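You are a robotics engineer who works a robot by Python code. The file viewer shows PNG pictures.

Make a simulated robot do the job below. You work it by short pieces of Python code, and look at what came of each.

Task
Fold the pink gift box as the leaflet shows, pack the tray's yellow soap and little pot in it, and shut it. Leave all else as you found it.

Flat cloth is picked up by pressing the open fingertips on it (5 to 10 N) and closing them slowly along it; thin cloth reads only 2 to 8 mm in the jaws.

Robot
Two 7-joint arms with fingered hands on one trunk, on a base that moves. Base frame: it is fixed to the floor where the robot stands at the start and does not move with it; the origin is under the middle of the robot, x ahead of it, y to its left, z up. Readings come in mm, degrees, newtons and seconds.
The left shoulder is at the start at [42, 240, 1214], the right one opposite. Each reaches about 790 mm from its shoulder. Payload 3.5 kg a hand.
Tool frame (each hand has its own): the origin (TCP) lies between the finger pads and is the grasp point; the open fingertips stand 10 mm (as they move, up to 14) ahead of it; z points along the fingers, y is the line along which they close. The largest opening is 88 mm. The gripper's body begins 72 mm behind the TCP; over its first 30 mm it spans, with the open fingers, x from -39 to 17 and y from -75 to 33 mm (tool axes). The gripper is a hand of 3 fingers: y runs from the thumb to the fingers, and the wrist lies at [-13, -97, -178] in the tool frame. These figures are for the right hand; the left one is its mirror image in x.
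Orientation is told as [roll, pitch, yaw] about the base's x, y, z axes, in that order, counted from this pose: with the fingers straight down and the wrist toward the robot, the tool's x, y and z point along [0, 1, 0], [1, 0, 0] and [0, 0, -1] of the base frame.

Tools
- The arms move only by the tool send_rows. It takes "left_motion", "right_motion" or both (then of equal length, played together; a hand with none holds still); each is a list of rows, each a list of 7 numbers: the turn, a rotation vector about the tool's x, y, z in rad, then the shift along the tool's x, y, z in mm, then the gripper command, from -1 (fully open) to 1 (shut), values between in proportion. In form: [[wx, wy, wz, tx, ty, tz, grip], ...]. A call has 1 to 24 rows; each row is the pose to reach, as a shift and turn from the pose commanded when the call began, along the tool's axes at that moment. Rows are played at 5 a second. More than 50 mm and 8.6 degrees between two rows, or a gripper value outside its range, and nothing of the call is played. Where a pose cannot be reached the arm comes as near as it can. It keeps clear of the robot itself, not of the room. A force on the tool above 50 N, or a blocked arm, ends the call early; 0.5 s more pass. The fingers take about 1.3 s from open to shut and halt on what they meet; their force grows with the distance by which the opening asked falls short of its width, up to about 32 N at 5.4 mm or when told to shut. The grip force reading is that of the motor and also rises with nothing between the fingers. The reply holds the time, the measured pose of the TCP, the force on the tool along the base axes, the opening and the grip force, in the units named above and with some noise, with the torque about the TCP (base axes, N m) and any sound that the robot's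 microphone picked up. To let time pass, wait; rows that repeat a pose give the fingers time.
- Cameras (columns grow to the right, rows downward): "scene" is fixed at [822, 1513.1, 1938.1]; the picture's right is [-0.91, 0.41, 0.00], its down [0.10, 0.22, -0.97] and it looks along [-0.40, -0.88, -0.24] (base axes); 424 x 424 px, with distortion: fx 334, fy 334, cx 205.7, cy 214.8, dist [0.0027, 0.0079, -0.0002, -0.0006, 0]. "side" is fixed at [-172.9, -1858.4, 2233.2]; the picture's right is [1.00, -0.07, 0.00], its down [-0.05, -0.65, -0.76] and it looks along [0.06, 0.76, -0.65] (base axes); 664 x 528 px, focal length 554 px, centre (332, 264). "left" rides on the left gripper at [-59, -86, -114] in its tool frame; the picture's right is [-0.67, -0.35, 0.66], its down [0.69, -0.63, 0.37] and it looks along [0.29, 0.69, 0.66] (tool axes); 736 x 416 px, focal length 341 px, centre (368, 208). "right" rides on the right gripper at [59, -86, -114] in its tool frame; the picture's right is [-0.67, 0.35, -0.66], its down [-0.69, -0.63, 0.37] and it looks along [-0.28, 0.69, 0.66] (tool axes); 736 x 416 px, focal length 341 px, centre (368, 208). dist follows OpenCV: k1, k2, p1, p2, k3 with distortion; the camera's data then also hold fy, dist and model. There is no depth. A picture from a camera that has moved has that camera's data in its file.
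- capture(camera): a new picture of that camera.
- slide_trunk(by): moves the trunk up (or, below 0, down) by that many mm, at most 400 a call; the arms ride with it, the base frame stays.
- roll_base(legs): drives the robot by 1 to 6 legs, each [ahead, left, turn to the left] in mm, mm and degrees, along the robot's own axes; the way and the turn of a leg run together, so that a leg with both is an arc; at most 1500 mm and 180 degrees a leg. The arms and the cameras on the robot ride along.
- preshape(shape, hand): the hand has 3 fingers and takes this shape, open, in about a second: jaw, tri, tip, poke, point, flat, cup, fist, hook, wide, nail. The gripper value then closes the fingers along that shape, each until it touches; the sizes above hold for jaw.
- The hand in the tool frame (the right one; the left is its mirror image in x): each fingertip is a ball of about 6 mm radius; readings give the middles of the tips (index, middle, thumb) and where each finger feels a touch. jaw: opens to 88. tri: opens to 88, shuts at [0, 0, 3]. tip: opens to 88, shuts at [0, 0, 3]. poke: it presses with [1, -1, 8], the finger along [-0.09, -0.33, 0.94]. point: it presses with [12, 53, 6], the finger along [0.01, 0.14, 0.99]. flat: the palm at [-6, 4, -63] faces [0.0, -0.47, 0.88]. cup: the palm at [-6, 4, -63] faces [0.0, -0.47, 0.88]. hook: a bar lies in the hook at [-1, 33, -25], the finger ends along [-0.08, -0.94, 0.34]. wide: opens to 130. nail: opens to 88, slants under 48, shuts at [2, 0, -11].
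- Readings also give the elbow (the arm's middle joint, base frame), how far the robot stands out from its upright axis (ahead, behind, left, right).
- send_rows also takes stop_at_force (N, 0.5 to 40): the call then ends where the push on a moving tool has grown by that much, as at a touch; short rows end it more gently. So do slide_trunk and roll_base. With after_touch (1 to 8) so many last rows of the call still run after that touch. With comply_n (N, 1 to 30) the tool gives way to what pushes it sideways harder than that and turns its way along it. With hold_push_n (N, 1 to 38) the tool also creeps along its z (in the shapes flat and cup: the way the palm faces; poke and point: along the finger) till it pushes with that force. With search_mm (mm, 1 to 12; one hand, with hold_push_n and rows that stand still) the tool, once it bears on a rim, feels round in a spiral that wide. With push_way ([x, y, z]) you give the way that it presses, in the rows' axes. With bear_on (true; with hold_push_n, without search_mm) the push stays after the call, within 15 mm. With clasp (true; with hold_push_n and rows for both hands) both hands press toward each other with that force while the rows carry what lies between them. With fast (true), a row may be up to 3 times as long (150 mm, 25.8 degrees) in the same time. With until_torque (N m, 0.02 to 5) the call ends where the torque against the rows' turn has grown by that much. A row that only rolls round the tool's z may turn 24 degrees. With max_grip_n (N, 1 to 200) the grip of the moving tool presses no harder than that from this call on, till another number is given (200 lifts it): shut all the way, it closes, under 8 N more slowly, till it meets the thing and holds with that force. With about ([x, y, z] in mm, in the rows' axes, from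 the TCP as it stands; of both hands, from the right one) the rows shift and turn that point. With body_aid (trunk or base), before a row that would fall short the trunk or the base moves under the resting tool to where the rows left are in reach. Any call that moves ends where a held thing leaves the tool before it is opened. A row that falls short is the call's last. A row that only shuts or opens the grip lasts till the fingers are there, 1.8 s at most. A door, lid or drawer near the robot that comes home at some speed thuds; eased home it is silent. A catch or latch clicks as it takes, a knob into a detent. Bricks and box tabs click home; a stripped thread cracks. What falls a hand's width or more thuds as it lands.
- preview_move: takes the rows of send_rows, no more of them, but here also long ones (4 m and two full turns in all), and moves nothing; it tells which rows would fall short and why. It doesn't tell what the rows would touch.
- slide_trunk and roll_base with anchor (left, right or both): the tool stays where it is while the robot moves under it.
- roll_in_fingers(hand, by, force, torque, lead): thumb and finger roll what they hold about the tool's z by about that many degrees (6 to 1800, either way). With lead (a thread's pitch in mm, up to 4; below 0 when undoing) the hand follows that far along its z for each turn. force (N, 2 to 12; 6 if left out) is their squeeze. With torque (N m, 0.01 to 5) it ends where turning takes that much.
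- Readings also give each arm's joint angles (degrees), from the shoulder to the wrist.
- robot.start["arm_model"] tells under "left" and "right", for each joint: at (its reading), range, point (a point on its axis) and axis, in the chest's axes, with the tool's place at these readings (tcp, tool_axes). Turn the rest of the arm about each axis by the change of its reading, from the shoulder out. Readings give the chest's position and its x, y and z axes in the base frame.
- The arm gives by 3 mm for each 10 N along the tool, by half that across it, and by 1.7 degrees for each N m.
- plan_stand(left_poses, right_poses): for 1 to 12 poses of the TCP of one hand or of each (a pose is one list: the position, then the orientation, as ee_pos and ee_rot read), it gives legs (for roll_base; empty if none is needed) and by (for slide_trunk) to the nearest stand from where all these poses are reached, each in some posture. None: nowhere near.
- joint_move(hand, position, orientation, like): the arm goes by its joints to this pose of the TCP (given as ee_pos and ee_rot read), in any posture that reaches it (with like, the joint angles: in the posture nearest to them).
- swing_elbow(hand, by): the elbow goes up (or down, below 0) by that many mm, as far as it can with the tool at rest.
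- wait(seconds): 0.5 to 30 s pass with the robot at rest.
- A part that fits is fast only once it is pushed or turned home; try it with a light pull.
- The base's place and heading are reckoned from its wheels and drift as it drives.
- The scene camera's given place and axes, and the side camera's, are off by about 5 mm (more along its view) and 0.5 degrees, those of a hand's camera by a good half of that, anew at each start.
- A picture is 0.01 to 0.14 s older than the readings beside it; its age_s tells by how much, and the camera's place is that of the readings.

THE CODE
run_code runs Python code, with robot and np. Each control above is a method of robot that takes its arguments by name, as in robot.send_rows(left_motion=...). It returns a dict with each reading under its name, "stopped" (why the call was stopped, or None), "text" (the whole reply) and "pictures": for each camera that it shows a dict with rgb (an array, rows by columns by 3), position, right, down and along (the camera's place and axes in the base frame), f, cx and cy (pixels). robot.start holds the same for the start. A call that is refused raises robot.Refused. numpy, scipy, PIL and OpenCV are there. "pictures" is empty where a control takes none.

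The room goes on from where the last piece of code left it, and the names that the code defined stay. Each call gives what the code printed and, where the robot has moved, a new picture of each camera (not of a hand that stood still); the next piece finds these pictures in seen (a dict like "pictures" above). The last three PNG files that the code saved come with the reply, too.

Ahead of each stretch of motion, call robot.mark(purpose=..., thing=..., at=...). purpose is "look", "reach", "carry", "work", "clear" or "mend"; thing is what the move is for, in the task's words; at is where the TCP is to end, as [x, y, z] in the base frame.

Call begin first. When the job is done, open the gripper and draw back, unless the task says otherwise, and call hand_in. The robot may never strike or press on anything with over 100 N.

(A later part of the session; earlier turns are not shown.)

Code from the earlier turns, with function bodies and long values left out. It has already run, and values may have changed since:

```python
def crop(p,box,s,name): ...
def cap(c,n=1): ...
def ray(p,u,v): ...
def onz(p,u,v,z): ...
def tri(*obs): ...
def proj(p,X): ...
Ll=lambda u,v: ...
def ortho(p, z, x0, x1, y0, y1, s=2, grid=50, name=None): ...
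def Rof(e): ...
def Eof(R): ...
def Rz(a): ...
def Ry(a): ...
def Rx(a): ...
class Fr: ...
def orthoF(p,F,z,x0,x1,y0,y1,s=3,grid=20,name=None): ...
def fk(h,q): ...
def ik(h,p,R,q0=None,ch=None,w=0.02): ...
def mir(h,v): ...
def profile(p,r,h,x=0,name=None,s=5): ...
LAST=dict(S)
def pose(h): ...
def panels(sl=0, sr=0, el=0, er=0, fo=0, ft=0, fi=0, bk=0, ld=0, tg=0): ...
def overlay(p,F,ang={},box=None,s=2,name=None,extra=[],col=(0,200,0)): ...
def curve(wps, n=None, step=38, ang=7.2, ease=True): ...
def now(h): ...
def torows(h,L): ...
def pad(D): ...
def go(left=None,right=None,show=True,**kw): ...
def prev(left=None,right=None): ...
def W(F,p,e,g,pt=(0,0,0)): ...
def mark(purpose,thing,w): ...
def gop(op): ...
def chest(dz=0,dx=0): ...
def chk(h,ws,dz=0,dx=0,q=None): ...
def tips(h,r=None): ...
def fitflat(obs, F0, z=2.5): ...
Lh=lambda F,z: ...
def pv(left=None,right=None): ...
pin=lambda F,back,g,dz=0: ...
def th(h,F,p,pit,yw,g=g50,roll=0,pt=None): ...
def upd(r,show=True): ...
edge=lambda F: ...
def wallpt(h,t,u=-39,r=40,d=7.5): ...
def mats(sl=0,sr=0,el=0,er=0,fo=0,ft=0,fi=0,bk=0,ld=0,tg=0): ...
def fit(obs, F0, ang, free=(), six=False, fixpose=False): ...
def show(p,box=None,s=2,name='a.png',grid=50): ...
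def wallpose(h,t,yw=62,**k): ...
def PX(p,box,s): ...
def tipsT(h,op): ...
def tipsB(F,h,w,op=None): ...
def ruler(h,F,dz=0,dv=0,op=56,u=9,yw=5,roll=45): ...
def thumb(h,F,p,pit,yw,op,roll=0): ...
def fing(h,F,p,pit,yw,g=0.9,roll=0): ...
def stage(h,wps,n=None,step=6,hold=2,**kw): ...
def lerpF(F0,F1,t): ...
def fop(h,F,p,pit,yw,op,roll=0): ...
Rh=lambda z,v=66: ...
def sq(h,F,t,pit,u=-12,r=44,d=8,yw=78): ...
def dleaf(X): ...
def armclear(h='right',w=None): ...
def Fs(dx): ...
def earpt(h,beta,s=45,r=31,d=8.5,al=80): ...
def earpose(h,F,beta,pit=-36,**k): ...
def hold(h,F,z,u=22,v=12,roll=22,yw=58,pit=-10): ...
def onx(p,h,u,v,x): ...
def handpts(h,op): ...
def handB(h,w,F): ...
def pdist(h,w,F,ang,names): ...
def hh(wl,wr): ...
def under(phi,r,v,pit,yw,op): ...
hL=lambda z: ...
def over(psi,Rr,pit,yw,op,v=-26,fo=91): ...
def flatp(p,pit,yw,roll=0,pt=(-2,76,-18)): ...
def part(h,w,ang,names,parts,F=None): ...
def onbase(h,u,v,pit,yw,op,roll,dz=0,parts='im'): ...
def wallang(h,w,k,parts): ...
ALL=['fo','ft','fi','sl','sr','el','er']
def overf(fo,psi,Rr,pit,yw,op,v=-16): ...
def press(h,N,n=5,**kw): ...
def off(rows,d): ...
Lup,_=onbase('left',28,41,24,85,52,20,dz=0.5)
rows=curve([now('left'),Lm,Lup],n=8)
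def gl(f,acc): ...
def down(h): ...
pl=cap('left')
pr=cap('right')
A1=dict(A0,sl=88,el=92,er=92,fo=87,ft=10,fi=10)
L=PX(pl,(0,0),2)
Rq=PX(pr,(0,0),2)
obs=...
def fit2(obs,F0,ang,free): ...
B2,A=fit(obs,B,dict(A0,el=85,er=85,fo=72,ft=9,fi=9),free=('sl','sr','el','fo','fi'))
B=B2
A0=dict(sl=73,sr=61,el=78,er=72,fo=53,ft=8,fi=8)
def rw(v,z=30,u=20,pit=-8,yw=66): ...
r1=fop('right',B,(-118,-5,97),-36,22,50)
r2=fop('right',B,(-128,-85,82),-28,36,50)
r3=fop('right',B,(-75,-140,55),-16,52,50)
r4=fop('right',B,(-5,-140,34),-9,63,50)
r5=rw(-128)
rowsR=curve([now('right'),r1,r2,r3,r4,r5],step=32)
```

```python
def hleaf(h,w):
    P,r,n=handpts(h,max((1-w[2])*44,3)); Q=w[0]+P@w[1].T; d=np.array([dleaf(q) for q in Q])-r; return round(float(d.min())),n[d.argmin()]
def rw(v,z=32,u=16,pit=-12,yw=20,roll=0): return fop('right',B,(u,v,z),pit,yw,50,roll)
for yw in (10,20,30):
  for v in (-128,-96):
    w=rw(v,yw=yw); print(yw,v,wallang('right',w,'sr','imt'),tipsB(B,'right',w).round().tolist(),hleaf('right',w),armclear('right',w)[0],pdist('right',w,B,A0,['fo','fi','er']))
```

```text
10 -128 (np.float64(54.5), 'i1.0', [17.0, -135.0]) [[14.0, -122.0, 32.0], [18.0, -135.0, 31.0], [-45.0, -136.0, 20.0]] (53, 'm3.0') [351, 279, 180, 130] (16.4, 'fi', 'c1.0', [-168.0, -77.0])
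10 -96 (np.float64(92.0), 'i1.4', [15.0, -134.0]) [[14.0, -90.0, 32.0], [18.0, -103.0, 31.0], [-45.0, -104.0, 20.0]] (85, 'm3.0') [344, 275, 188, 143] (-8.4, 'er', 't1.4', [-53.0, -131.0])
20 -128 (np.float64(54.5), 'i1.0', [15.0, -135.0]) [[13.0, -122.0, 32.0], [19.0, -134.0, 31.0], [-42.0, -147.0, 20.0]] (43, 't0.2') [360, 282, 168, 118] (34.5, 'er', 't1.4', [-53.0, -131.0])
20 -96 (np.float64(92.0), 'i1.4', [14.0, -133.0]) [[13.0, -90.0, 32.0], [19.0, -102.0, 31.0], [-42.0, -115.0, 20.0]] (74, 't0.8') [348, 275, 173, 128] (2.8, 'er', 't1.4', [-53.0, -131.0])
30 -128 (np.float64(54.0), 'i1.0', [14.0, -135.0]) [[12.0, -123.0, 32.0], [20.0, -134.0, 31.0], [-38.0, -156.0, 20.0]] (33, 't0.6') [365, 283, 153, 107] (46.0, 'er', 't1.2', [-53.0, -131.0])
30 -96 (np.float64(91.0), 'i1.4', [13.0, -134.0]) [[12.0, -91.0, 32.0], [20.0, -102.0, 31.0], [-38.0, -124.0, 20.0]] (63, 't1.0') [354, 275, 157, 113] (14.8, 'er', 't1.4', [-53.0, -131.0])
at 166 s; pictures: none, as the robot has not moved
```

```python
r1=fop('right',B,(-126,-8,95),-36,20,50)
r2=fop('right',B,(-124,-88,86),-28,26,50)
r3=fop('right',B,(-66,-120,72),-20,27,50)
r4=fop('right',B,(-2,-126,46),-14,27,50)
r5=rw(-124,yw=27)
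rowsR=curve([now('right'),r1,r2,r3,r4,r5],step=30)
cl=[]
for w in rowsR: 
    print(tipsB(B,'right',w).round().tolist(),pdist('right',w,B,A0,ALL),hleaf('right',w),armclear('right',w)[0][2:])
print(pv(right=rowsR))
```

```text
[[-94.0, 28.0, 102.0], [-89.0, 15.0, 102.0], [-140.0, 11.0, 65.0]] (10.1, 'fi', 'i0.0', [-166.0, 29.0]) (226, 'm0.0') [337, 299]
[[-118.0, 14.0, 98.0], [-112.0, 1.0, 97.0], [-164.0, -6.0, 61.0]] (-5.2, 'fi', 'm0.0', [-168.0, 1.0]) (220, 'm0.0') [341, 302]
[[-130.0, -7.0, 94.0], [-124.0, -19.0, 94.0], [-176.0, -28.0, 59.0]] (6.7, 'fi', 'm0.4', [-168.0, -19.0]) (207, 'm0.0') [338, 297]
[[-135.0, -36.0, 91.0], [-128.0, -48.0, 91.0], [-181.0, -60.0, 58.0]] (10.1, 'fi', 'm0.6', [-168.0, -48.0]) (184, 'm0.0') [331, 287]
[[-134.0, -66.0, 89.0], [-127.0, -78.0, 88.0], [-181.0, -92.0, 58.0]] (7.9, 'fi', 'm0.8', [-168.0, -77.0]) (160, 'm0.0') [322, 275]
[[-125.0, -85.0, 85.0], [-118.0, -96.0, 85.0], [-173.0, -113.0, 57.0]] (9.7, 'fi', 'i0.8', [-168.0, -77.0]) (140, 'm0.0') [309, 262]
[[-103.0, -99.0, 80.0], [-96.0, -111.0, 80.0], [-152.0, -128.0, 55.0]] (14.3, 'fi', 'i0.4', [-154.0, -77.0]) (115, 'm0.0') [286, 239]
[[-75.0, -112.0, 74.0], [-68.0, -124.0, 73.0], [-125.0, -142.0, 52.0]] (26.4, 'er', 'i0.0', [-68.0, -131.0]) (87, 'm0.0') [257, 209]
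[[-49.0, -119.0, 66.0], [-42.0, -130.0, 65.0], [-100.0, -149.0, 47.0]] (13.2, 'sr', 'i0.0', [-49.0, -135.0]) (68, 'm0.0') [229, 182]
[[-22.0, -120.0, 55.0], [-15.0, -132.0, 54.0], [-73.0, -151.0, 39.0]] (6.6, 'sr', 'i0.0', [-22.0, -135.0]) (57, 't0.0') [200, 153]
[[2.0, -120.0, 41.0], [10.0, -132.0, 40.0], [-49.0, -151.0, 27.0]] (3.5, 'sr', 'i0.6', [4.0, -135.0]) (42, 't0.0') [171, 124]
[[12.0, -118.0, 32.0], [20.0, -130.0, 31.0], [-40.0, -150.0, 20.0]] (1.0, 'sr', 'i1.2', [14.0, -135.0]) (40, 't0.6') [158, 111]
12 rows: every row is in reach
at 166 s; pictures: scene, side
```

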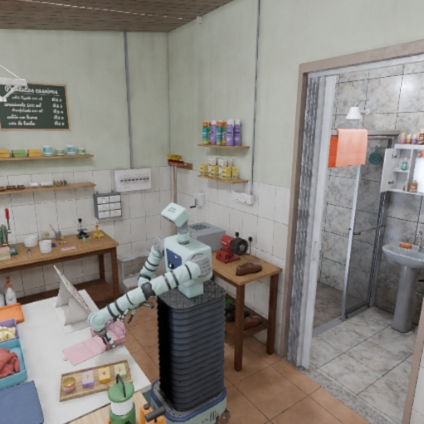

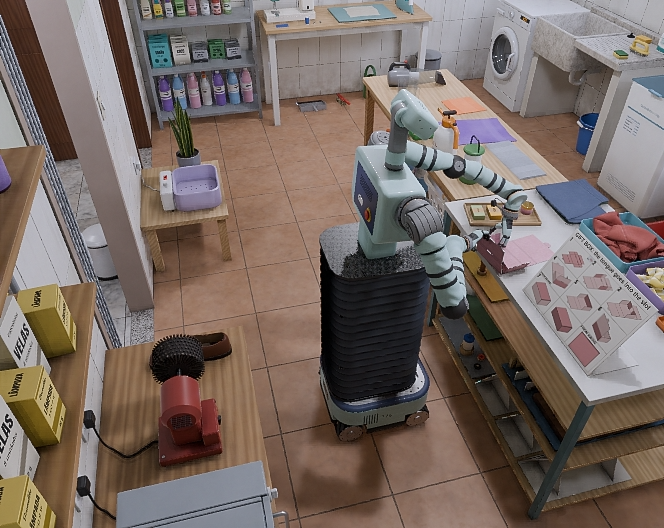

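```python
r2=fop('right',B,(-126,-92,86),-28,26,50)
r3=fop('right',B,(-66,-125,76),-20,27,50)
r4=fop('right',B,(-2,-132,50),-14,27,50)
r5=rw(-130,yw=27)
rowsR=curve([now('right'),r1,r2,r3,r4,r5],step=30)
print([pdist('right',w,B,A0,ALL)[0] for w in rowsR],min(hleaf('right',w)[0] for w in rowsR))
mark('reach','pink gift box right wall',r5)
r=go(right=rowsR)
print(B.l(tips('left')).round(1),B.l(tips('right')).round(1))
pl=cap('left'); pr=cap('right')
overlay(pl,B,A0,name='ol.png'); overlay(pr,B,A0,name='or.png')
```

```text
[9.8, -4.4, 7.1, 11.0, 9.9, 13.4, 18.7, 30.3, 20.0, 13.5, 9.5, 7.0] 34
left tcpB [23.4 90.3 28.7] F [-0.1  6.7 16.2] op 52.7 touch [None, [13.2, 33.0, 10.1], None]
right tcpB [ -12.2 -142.8   27.9] F [ 0.7 -0.5 -0.1] op 49.8 touch None
clock: 169.2
[[ 15.2  61.7  14.4]
 [ 27.1  62.1   9.9]
 [ 25.8 122.2  40.1]] [[  11.8 -125.1   30.2]
 [  20.6 -137.7   31.6]
 [ -38.2 -156.6   18.5]]
at 169 s; pictures: scene, right, left, side, ol.png, or.png
```

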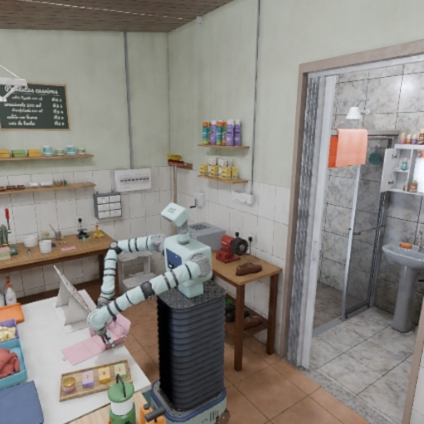

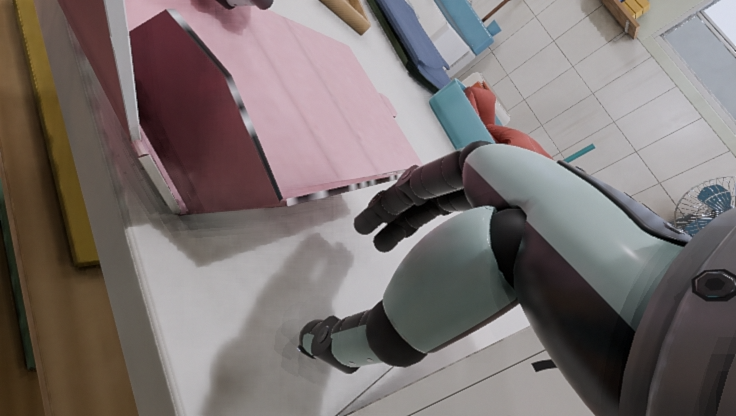

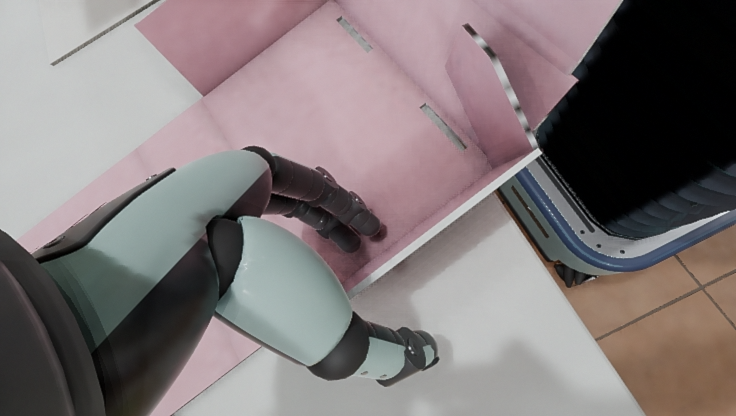

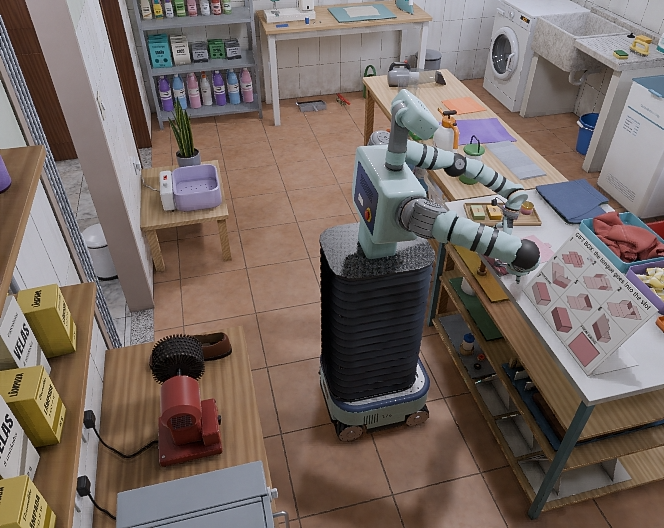

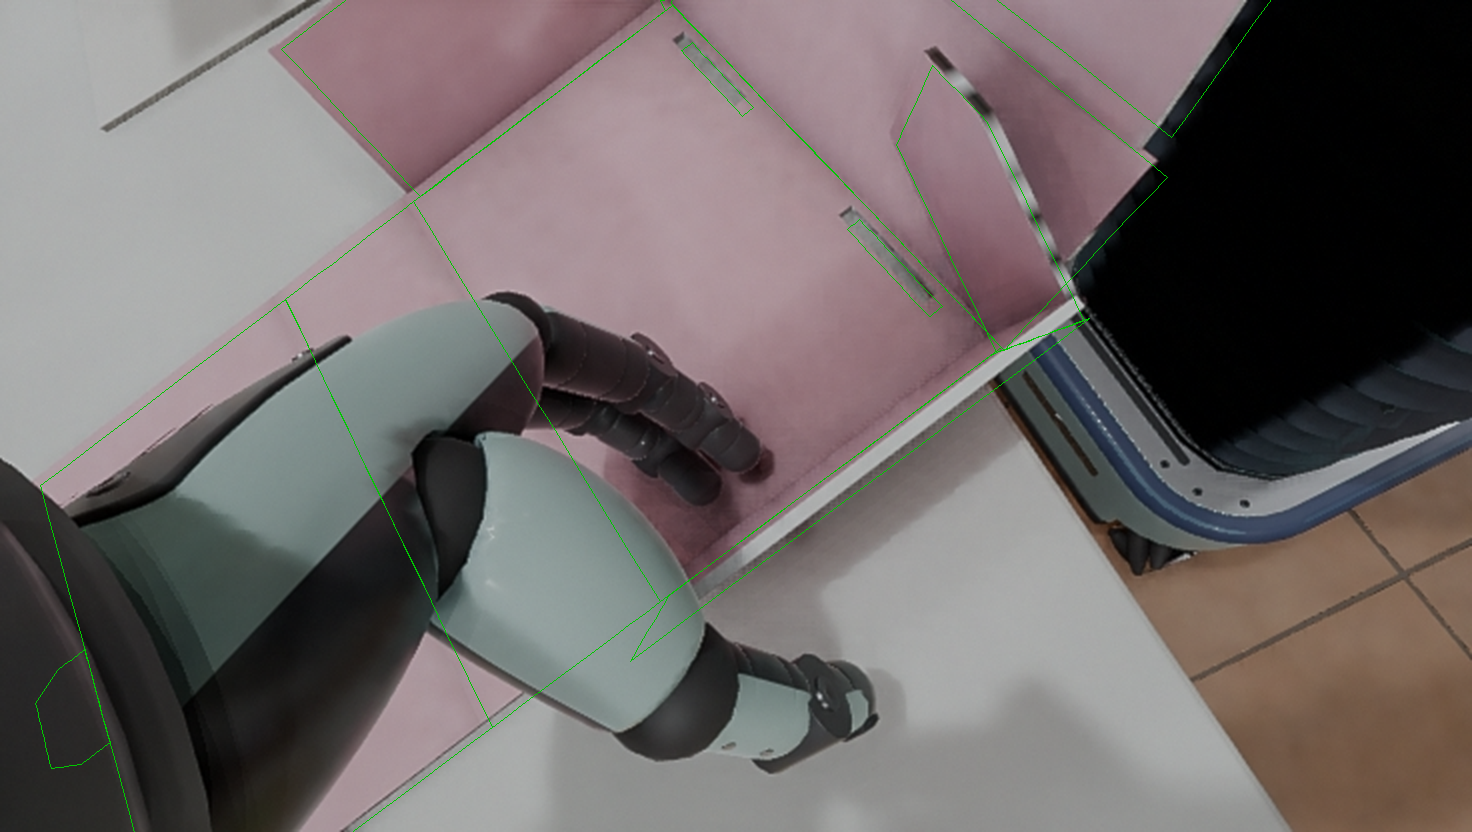

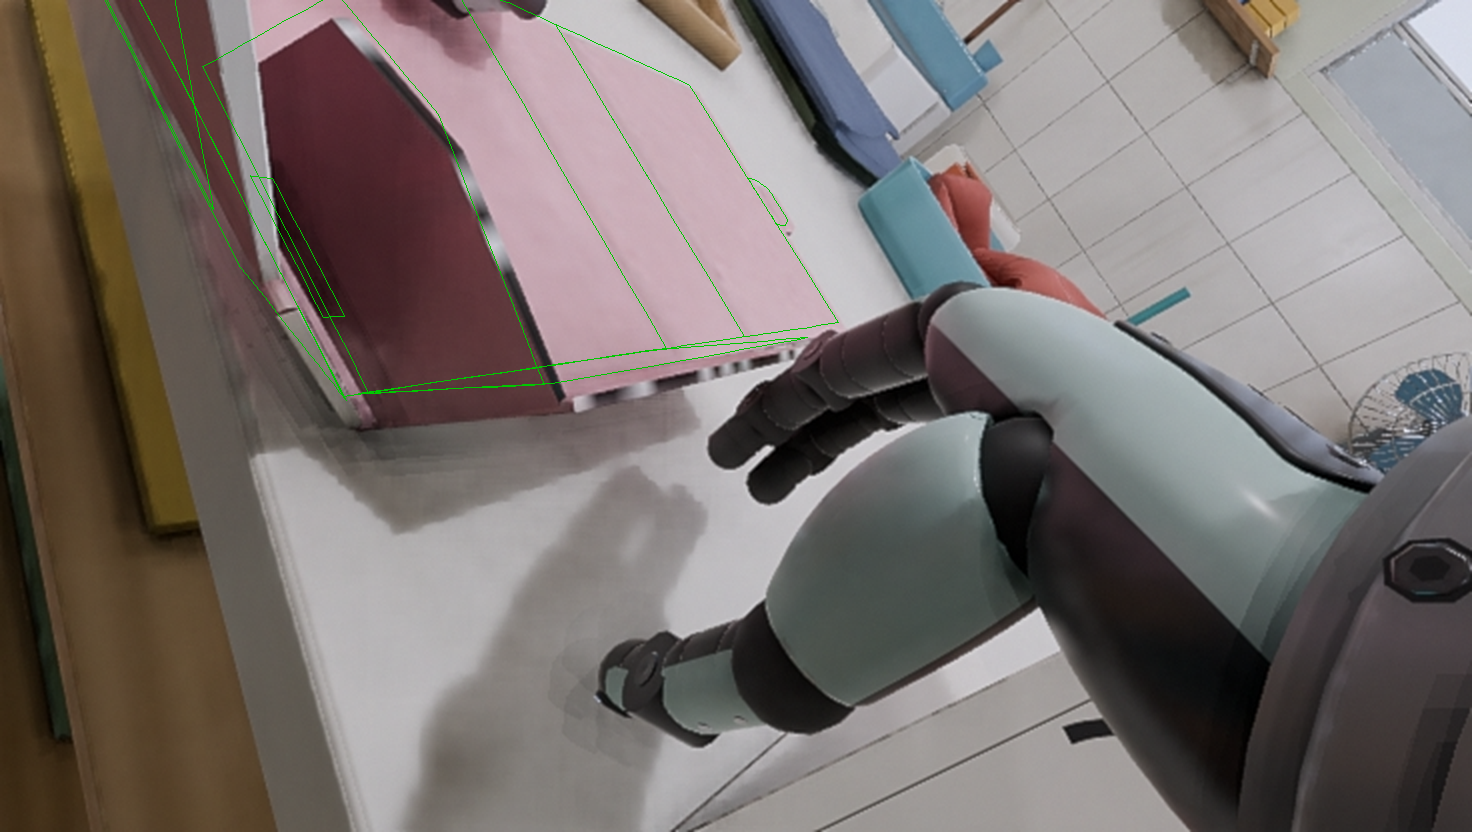

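```python
L=PX(pl,(0,0),2); Rq=PX(pr,(0,0),2)
obs=[L(268,51,'sr',(53,-135,2)),L(405,191,'sr',(53,-81.5,2)),
L(926,53,'el',(-113,123,2)),L(1077,296,'sl',(-53,135,2)),L(891,133,'el',(-113,85,2)),
L(672,40,'base',(-47.5,-63,2)),L(839,214,'base',(-47.5,27,2)),L(925,303,'base',(-47.5,63,2)),
L(1157,160,'fo',(-110,82.5,2)),Rq(333,18,'er',(-113,-123,0)),Rq(453,152,'er',(-95,-133,0)),Rq(574,411,'sr',(-53,-135,0)),Rq(358,428,'fo',(-56,-82.5,0)),Rq(277,317,'fo',(-110,-82.5,0)),Rq(843,328,'ld',(220,-81.5,2))]
B2,A=fit(obs,B,A0,free=('sl','sr','el','er','fo'))
print(B.l(B2.o)); B=B2; A0=A
print(B.l(tips('left')).round(1),B.l(tips('right')).round(1), LAST['left_fingertips'])
overlay(pl,B2,A,name='ol.png'); overlay(pr,B2,A,name='or.png')
for v in (44,42,40,38):
    w,_=onbase('left',28,v,24,88,52,20,dz=0.5); print(v,tipsB(B,'left',w).round().tolist(),wallang('left',w,'sl','tp'))
for v in (-100,-97,-94): print(v,wallang('right',rw(v,yw=27),'sr','imt'),pdist('right',rw(v,yw=27),B,dict(A0,sr=92,er=88),['fo','fi','er']))
```

```text
T [ 65.4 -42.1   0. ] yaw 19.3 roll,pitch [-0. -0.] {'sl': 71.6, 'sr': 61.6, 'el': 76.1, 'er': 69.8, 'fo': 53.4, 'ft': 8.0, 'fi': 8.0} res [1.9 2.9 0.9 0.6 1.3 1.  0.9 1.9 2.3 1.  1.2 0.2 0.9 2.  2. ]
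[ 0.3 -4.5  0. ]
[[ 15.7  66.   14.4]
 [ 27.6  66.3   9.9]
 [ 27.1 126.4  40.1]] [[   9.9 -120.7   30.2]
 [  18.6 -133.4   31.6]
 [ -40.4 -151.7   18.5]] [[-4.7, 32.6, 2.6], [8.0, 33.0, 3.1], [0.2, -33.8, 3.0]]
44 [[22.0, 43.0, 14.0], [34.0, 45.0, 9.0], [24.0, 102.0, 39.0]] (np.float64(83.0), 't1.2', [32.0, 135.0])
42 [[22.0, 41.0, 14.0], [34.0, 43.0, 9.0], [24.0, 100.0, 39.0]] (np.float64(85.0), 't1.2', [32.0, 135.0])
40 [[22.0, 39.0, 14.0], [34.0, 41.0, 9.0], [24.0, 98.0, 39.0]] (np.float64(87.5), 't1.2', [32.0, 135.0])
38 [[22.0, 37.0, 14.0], [34.0, 39.0, 9.0], [24.0, 96.0, 39.0]] (np.float64(89.5), 't1.2', [32.0, 135.0])
-100 (np.float64(87.0), 'i1.4', [13.0, -134.0]) (28.3, 'fi', 'c1.0', [-168.0, -77.0])
-97 (np.float64(90.5), 'i1.4', [13.0, -134.0]) (26.3, 'fi', 'c1.0', [-168.0, -77.0])
-94 (np.float64(93.5), 'i1.4', [13.0, -133.0]) (24.5, 'fi', 'c1.0', [-168.0, -77.0])
at 169 s; pictures: ol.png, or.png
```

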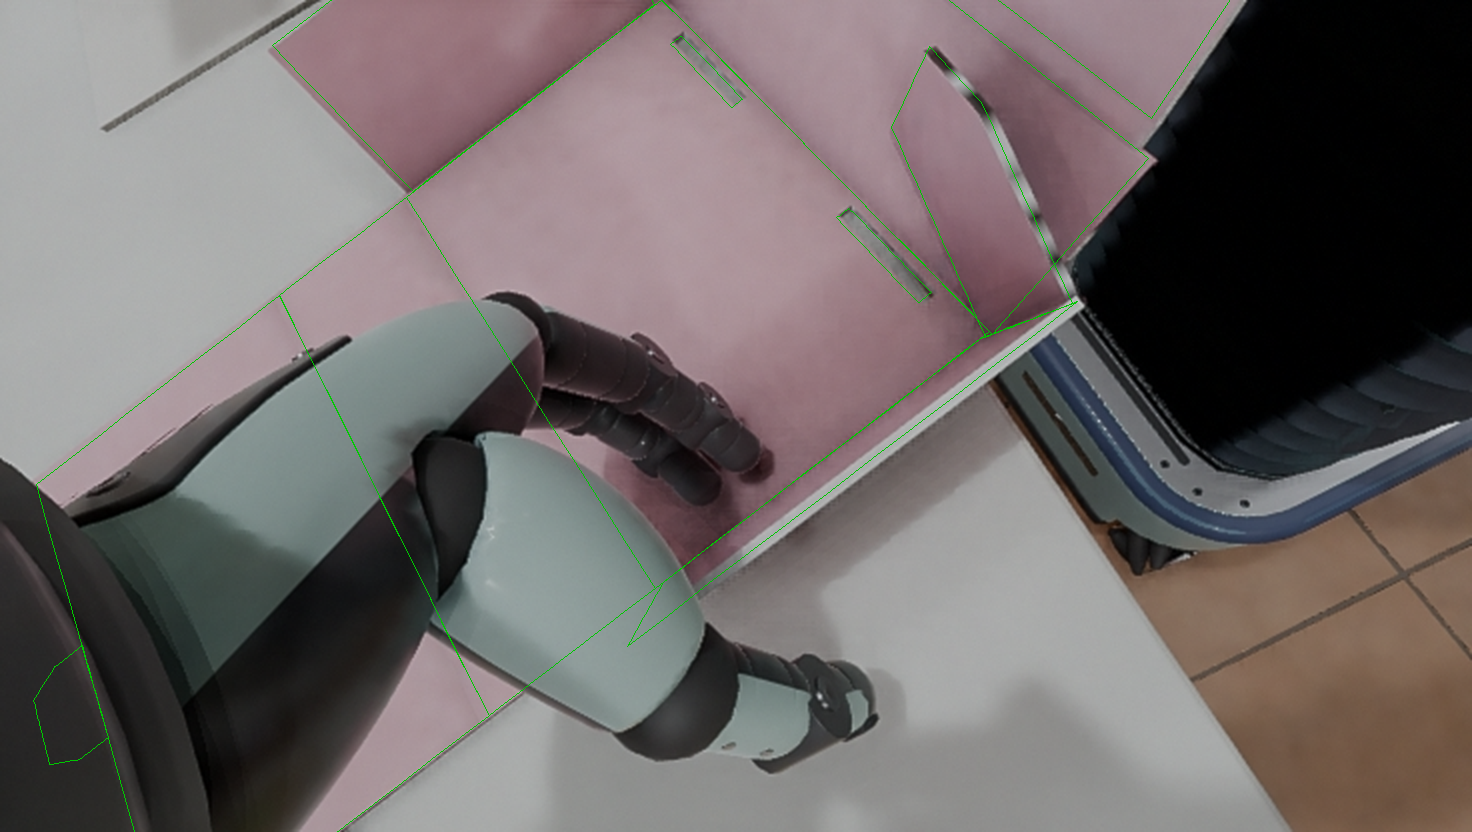

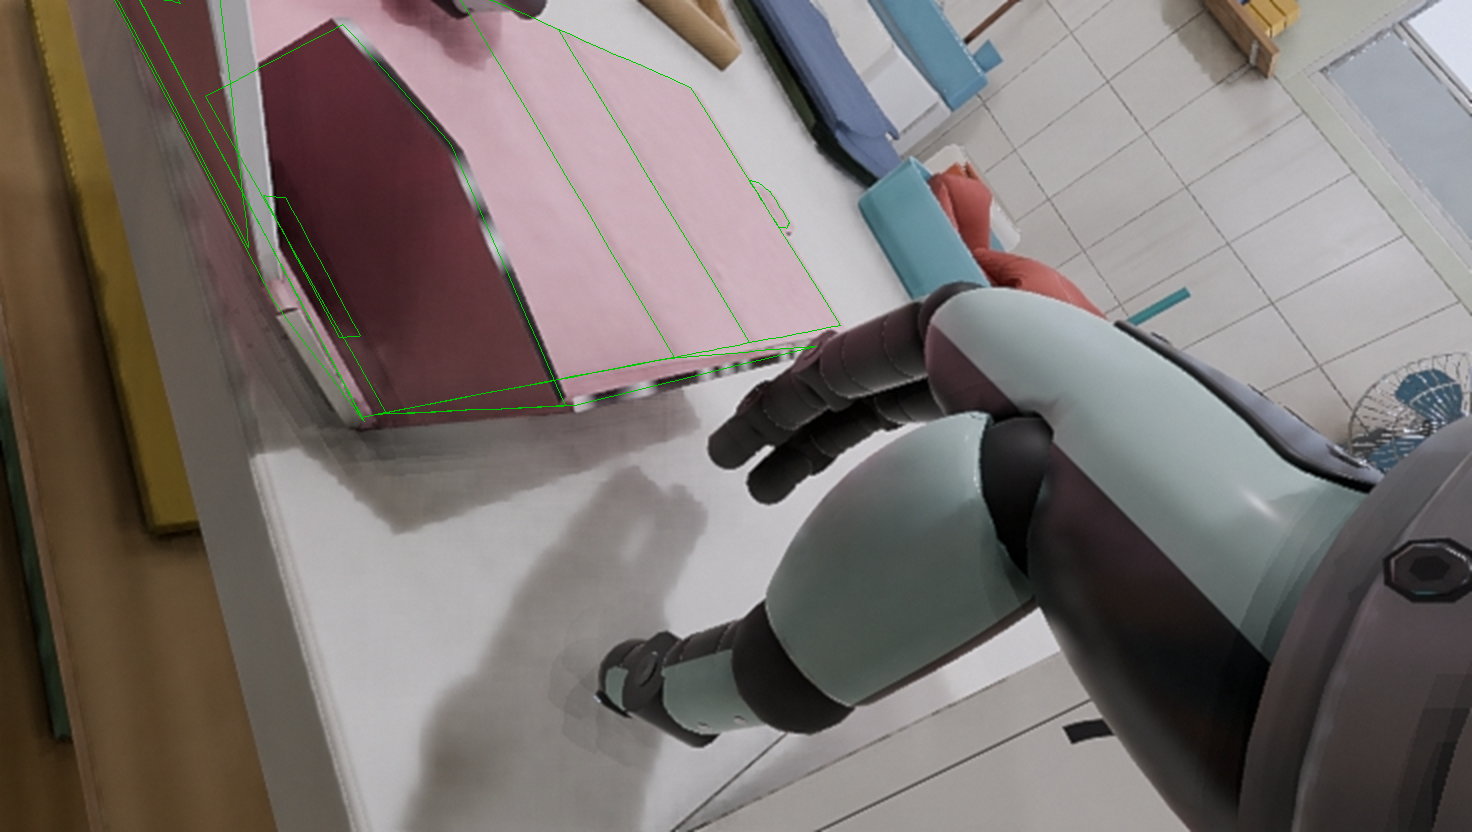

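```python
Bn=Fr(B.w((0,10,0)),B.yaw)
la,_=onbase('left',24,63,24,93,52,20,dz=3.5)
lb,_=onbase('left',24,48.5,24,88,52,20,dz=2.5)
rowsL=off(curve([now('left'),la,lb],n=9),B.R@[0,1.5,4.])
ra=rw(-124,yw=27,u=18); rb=rw(-87,yw=27,u=22)
rowsR=curve([now('right'),ra,rb],n=9)
print(pv(left=rowsL,right=rowsR),hh(lb,rb))
mark('work','pink gift box side walls',rb)
r=go(left=rowsL,right=rowsR)
r=press('left',16,6)
pl=cap('left'); pr=cap('right'); A1=dict(A0,sl=90,sr=90,el=88,er=88)
print(Bn.l(tips('left')).round(1),Bn.l(tips('right')).round(1))
overlay(pl,Bn,A1,name='ol.png'); overlay(pr,Bn,A1,name='or.png')
```

```text
9 rows: every row is in reach (91.2, 'i2.8', 'i2.0')
left tcpB [20.3 76.5 28.5] F [0.8 2.3 2.4] op 53.9 touch [None, [13.1, 33.9, 9.7], [-1.2, -31.6, -11.1]]
right tcpB [  -7.3 -100.8   25.7] F [-0.5 -2.6  0.1] op 50.6 touch [[10.3, 38.0, -8.7], None, None]
clock: 171.5
left tcpB [20.3 72.  25.8] F [-1.5 -2.4 15.9] op 49.9 touch [None, [12.2, 27.7, 8.7], [0.5, -30.6, -18.2]]
right tcpB [  -8.4 -100.1   27.2] F [ 0.8 -1.4 -0.5] op 49.5 touch [[12.7, 39.4, -9.9], None, None]
clock: 173.3
[[16.  32.4 11.7]
 [28.4 37.7  9. ]
 [18.7 92.7 37.9]] [[  16.   -92.1   30.4]
 [  24.4 -105.3   30.7]
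 [ -34.5 -123.8   18. ]]
at 173 s; pictures: scene, right, left, side, ol.png, or.png
```

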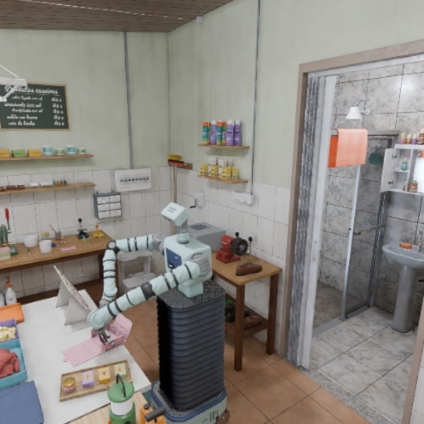

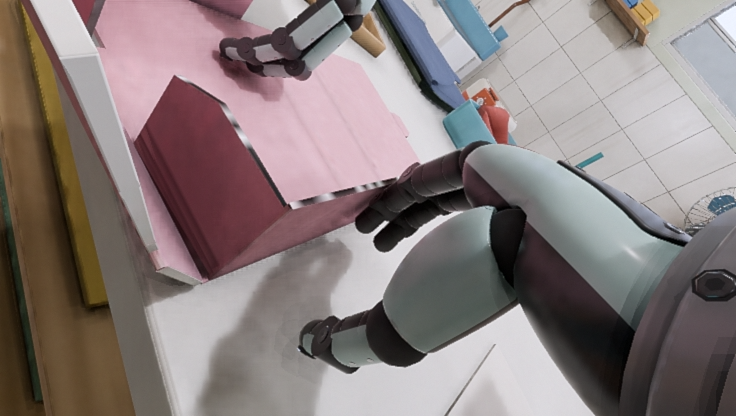

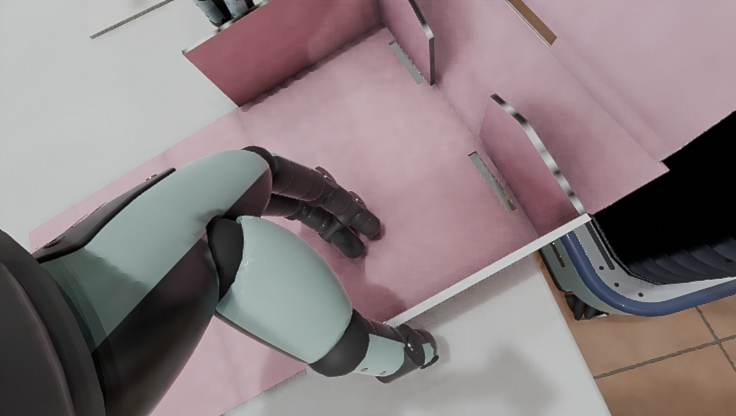

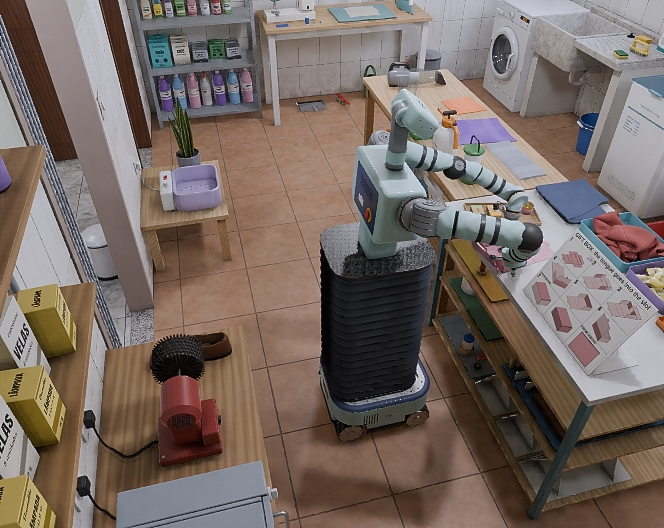

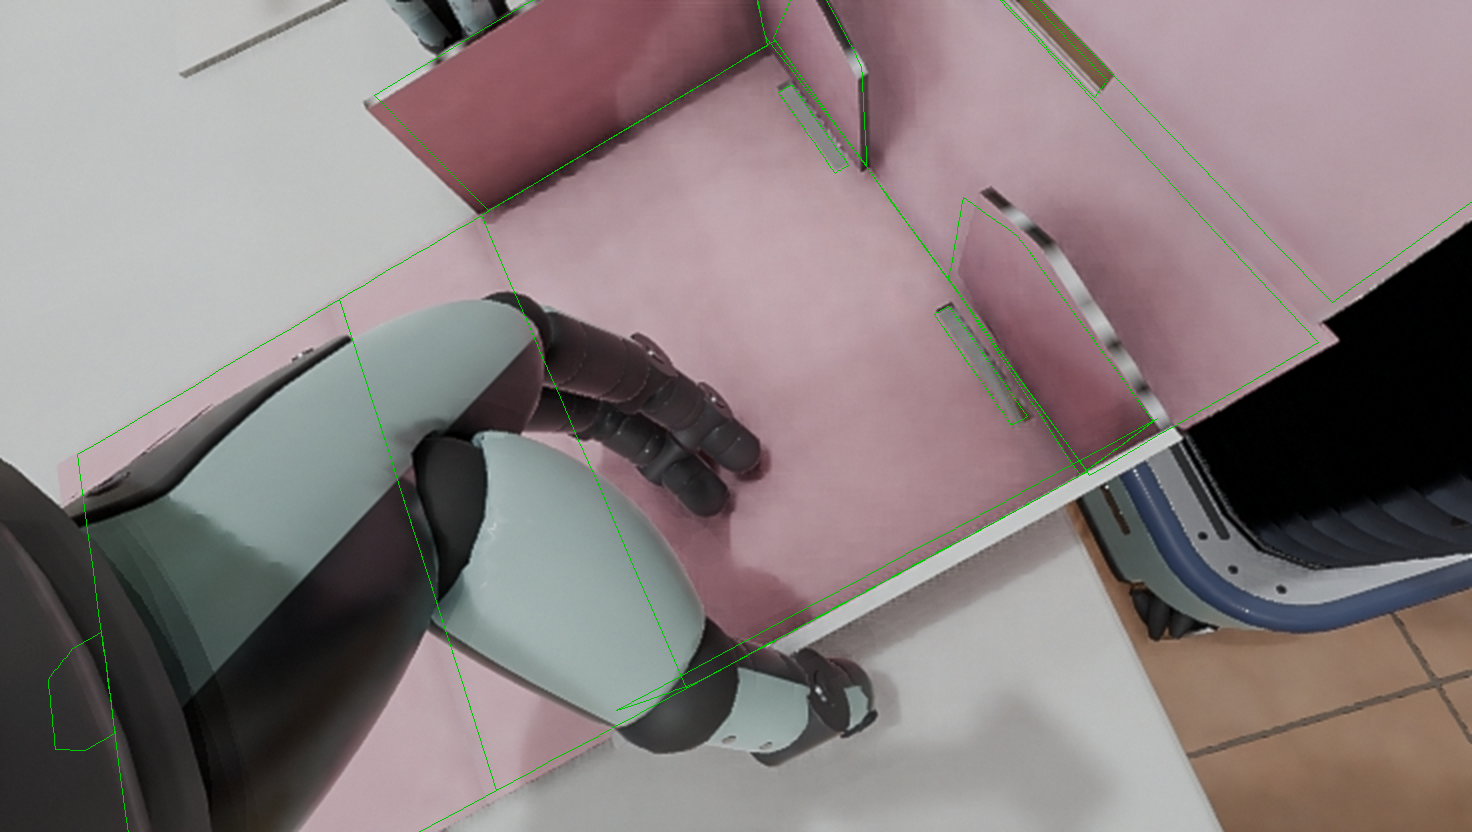

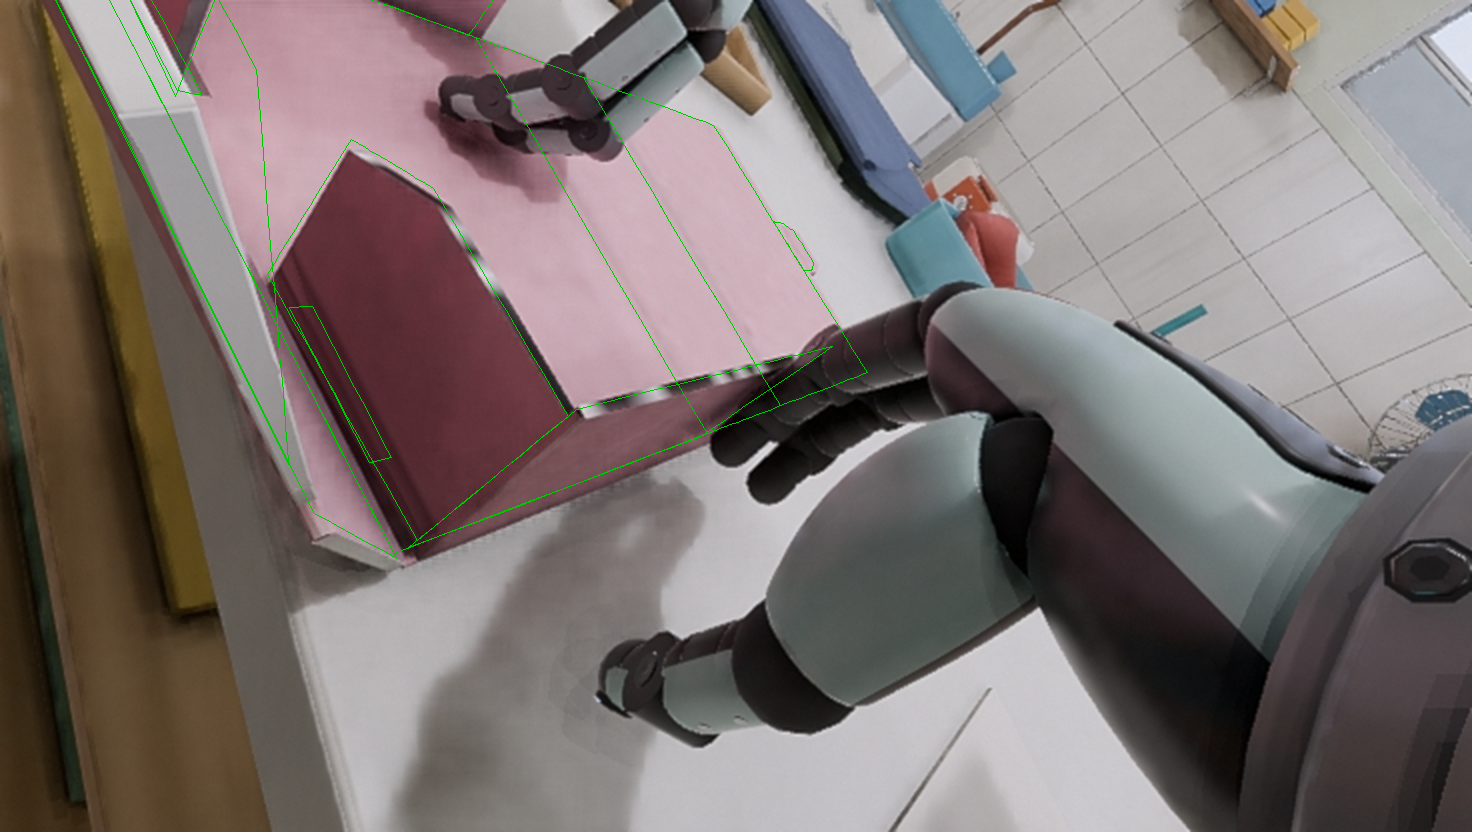

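```python
B=Bn; A0=dict(sl=89,sr=78,el=85,er=78,fo=53,ft=8,fi=8)
q1=fop('right',B,(5,-118,52),-14,26,50)
q2=fop('right',B,(-62,-114,78),-20,24,50)
q3=fop('right',B,(-128,-90,88),-29,22,50)
q4=fop('right',B,(-138,-35,84),-37,22,50)
ws=[overf(*a,v=-4)[0] for a in [(54,16,42,-38,22,50),(70,17,42,-38,18,50),(89,21,43,-38,12,52)]]
rows1=curve([now('right'),q1,q2,q3,q4,ws[0]],step=32,ease=False)
rows2=curve([rows1[-1]]+ws[1:],step=14)
print([pdist('right',w,B,A0,ALL)[0] for w in rows1],min(hleaf('right',w)[0] for w in rows1))
print(len(rows1),len(rows2),pv(right=rows1+rows2))
```

```text
[10.5, 17.5, 21.0, 26.0, 6.8, 15.5, 18.3, 14.7, -2.0] 57
9 7 16 rows: every row is in reach
at 173 s; pictures: scene, side
```

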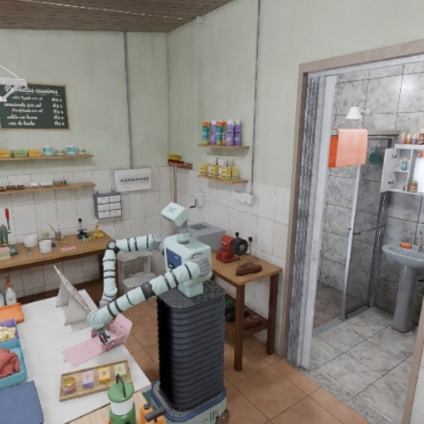

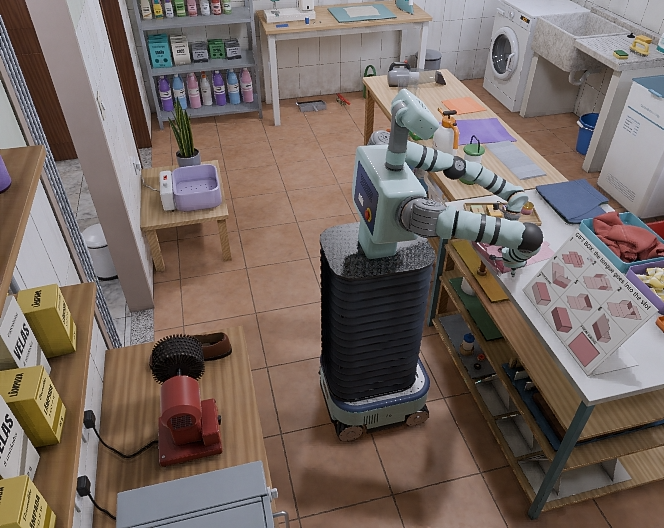

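```python
q3=fop('right',B,(-132,-100,88),-29,22,50)
q4=fop('right',B,(-142,-38,83),-37,22,50)
rows1=curve([now('right'),q1,q2,q3,q4,ws[0]],step=32,ease=False)
print([pdist('right',w,B,A0,ALL)[0] for w in rows1])
mark('work','pink gift box front wall',ws[-1])
r=go(right=rows1+rows2)
print(B.l(tips('left')).round(1),B.l(tips('right')).round(1))
pl=cap('left'); pr=cap('right'); A1=dict(sl=89,sr=76,el=91,er=91,fo=89,ft=10,fi=11)
overlay(pl,B,A1,name='ol.png'); overlay(pr,B,A1,name='or.png')
```

```text
[11.0, 17.0, 20.7, 23.5, 15.4, 25.3, 23.3, 17.3, -2.0]
left tcpB [20.6 65.7 29.4] F [-1.1  1.7 17. ] op 51.5 touch [None, [12.5, 31.8, 9.7], None]
right tcpB [-77.4  -7.   87.8] F [0.  0.  1.2] op 52.2 touch [None, [-13.0, 36.9, 6.5], None]
clock: 177.2
[[16.3 36.1 15.4]
 [29.  38.9 10.8]
 [18.9 96.4 41.4]] [[ -52.3    3.7  104.6]
 [ -49.1  -10.3  105.6]
 [-100.5  -11.9   65.5]]
at 177 s; pictures: scene, right, side, ol.png, or.png
```

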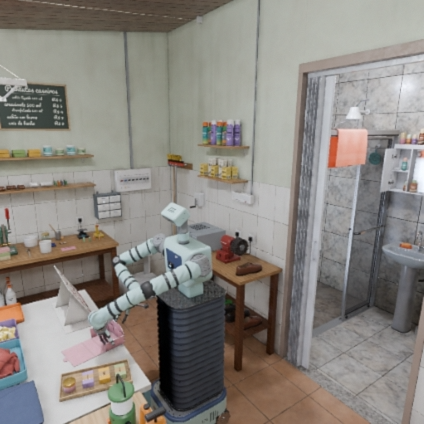

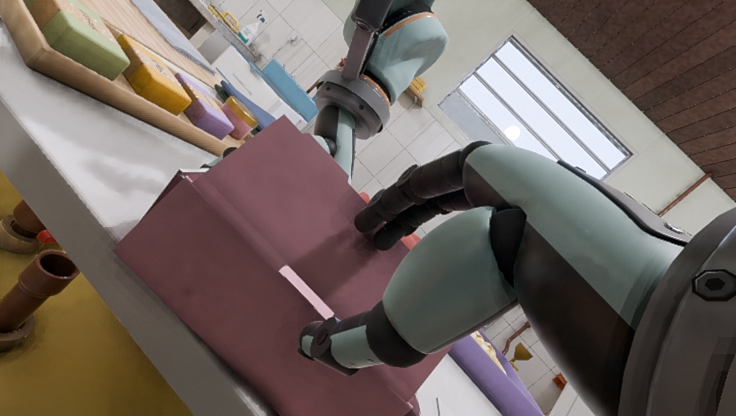

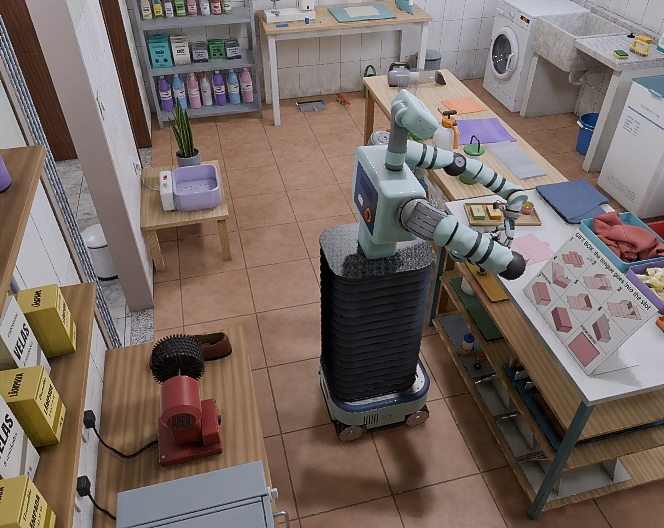

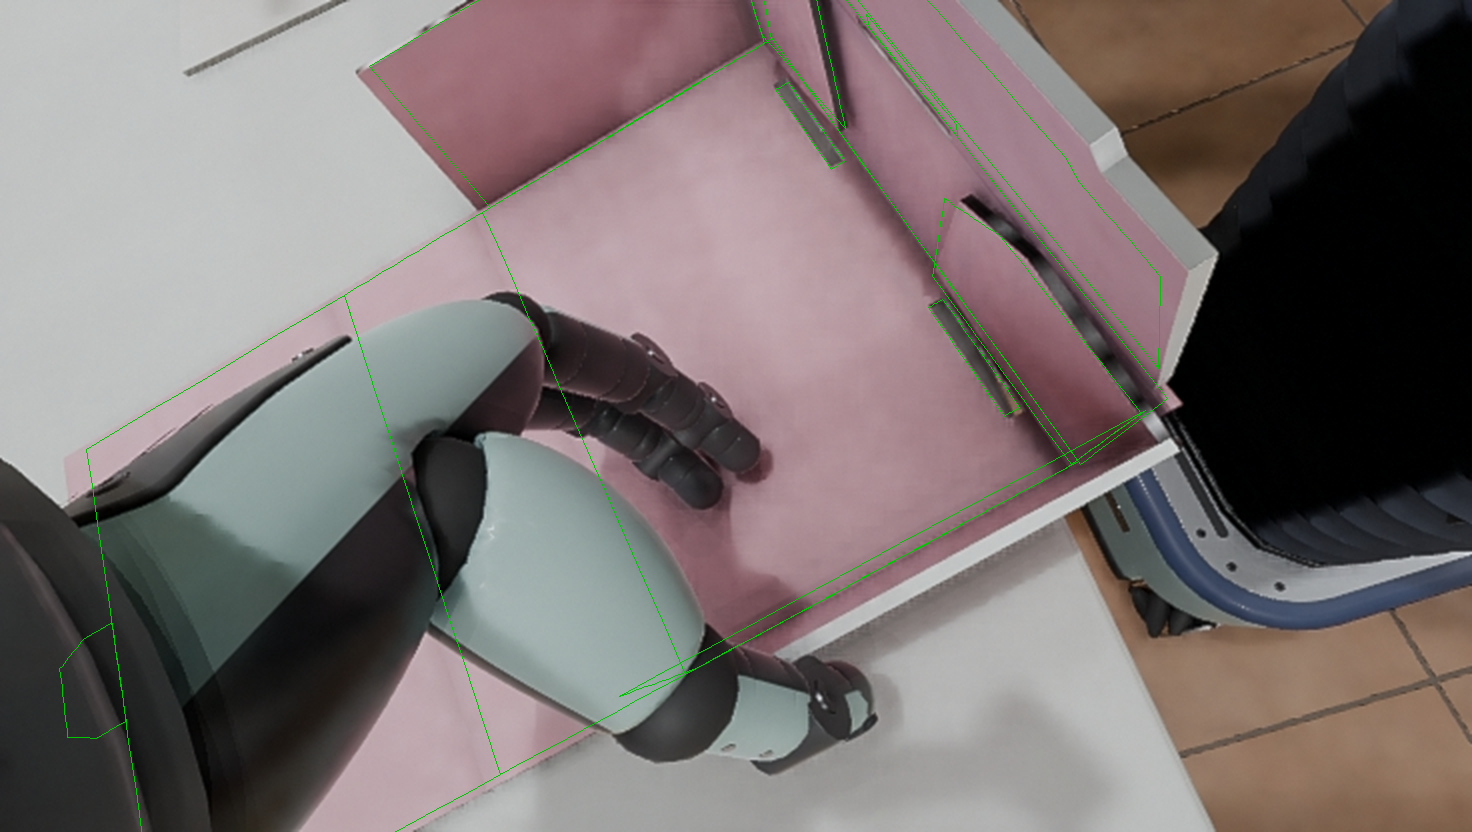

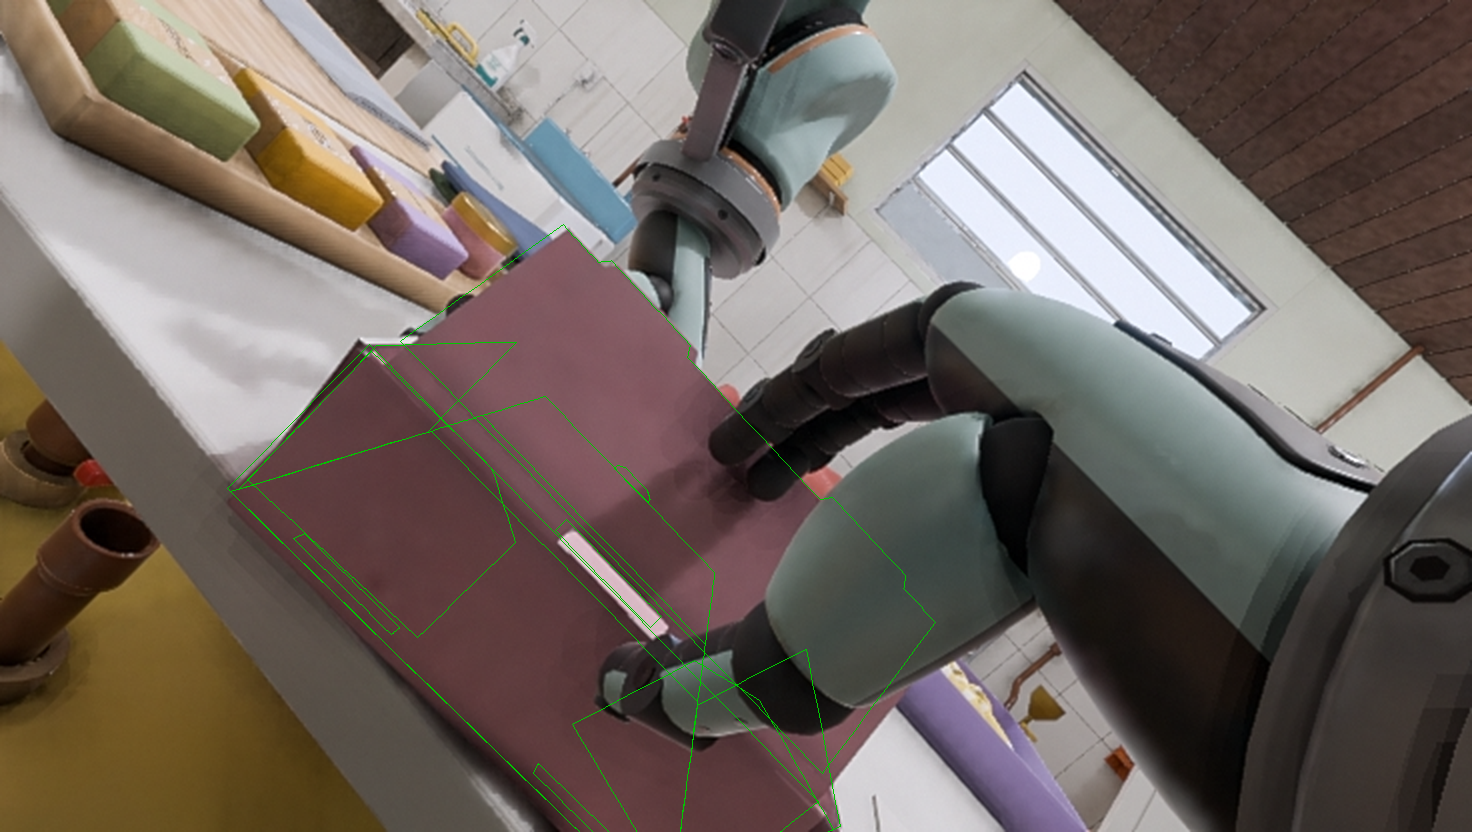

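```python
ws=[overf(*a,v=-4)[0] for a in [(91,34,42,-37,10,54),(91,52,42,-35,7,58)]]
print([tipsB(B,'right',w).round().tolist() for w in ws],[hh(now('left'),w) for w in ws])
mark('work','pink gift box inner front wall',ws[-1])
rows=curve([now('right')]+ws,step=6)
r=go(right=rows+[rows[-1]]*2,stop_at_force=7)
print(B.l(tips('left')).round(1),B.l(tips('right')).round(1),r.get('right_mean force'))
pl=cap('left'); pr=cap('right'); A1=dict(sl=85,sr=76,el=93,er=96,fo=91,ft=26,fi=26)
overlay(pl,B,A1,name='ol.png'); overlay(pr,B,A1,name='or.png')
```

```text
[[[-38.0, 2.0, 100.0], [-34.0, -11.0, 100.0], [-89.0, -11.0, 61.0]], [[-25.0, 3.0, 92.0], [-22.0, -11.0, 92.0], [-82.0, -9.0, 53.0]]] [(60.8, 'i3.0', 'i0.0'), (46.6, 'i3.0', 'i0.0')]
left tcpB [20.4 65.9 29.4] F [-1.   2.6 16.5] op 51.6 touch [None, [12.1, 32.5, 9.8], None]
right tcpB [-54.1  -5.7  74. ] F [-3.4  0.2  1.1] op 59.3 touch [None, [-12.4, 35.7, 10.0], None]
clock: 179.1
[[16.2 36.3 15.4]
 [28.9 39.2 10.8]
 [18.8 96.7 41.4]] [[-24.2   3.1  90.8]
 [-22.4 -11.8  92.1]
 [-81.   -9.8  50.7]] [-2.73, -0.49, 1.53]
at 179 s; pictures: scene, right, side, ol.png, or.png
```

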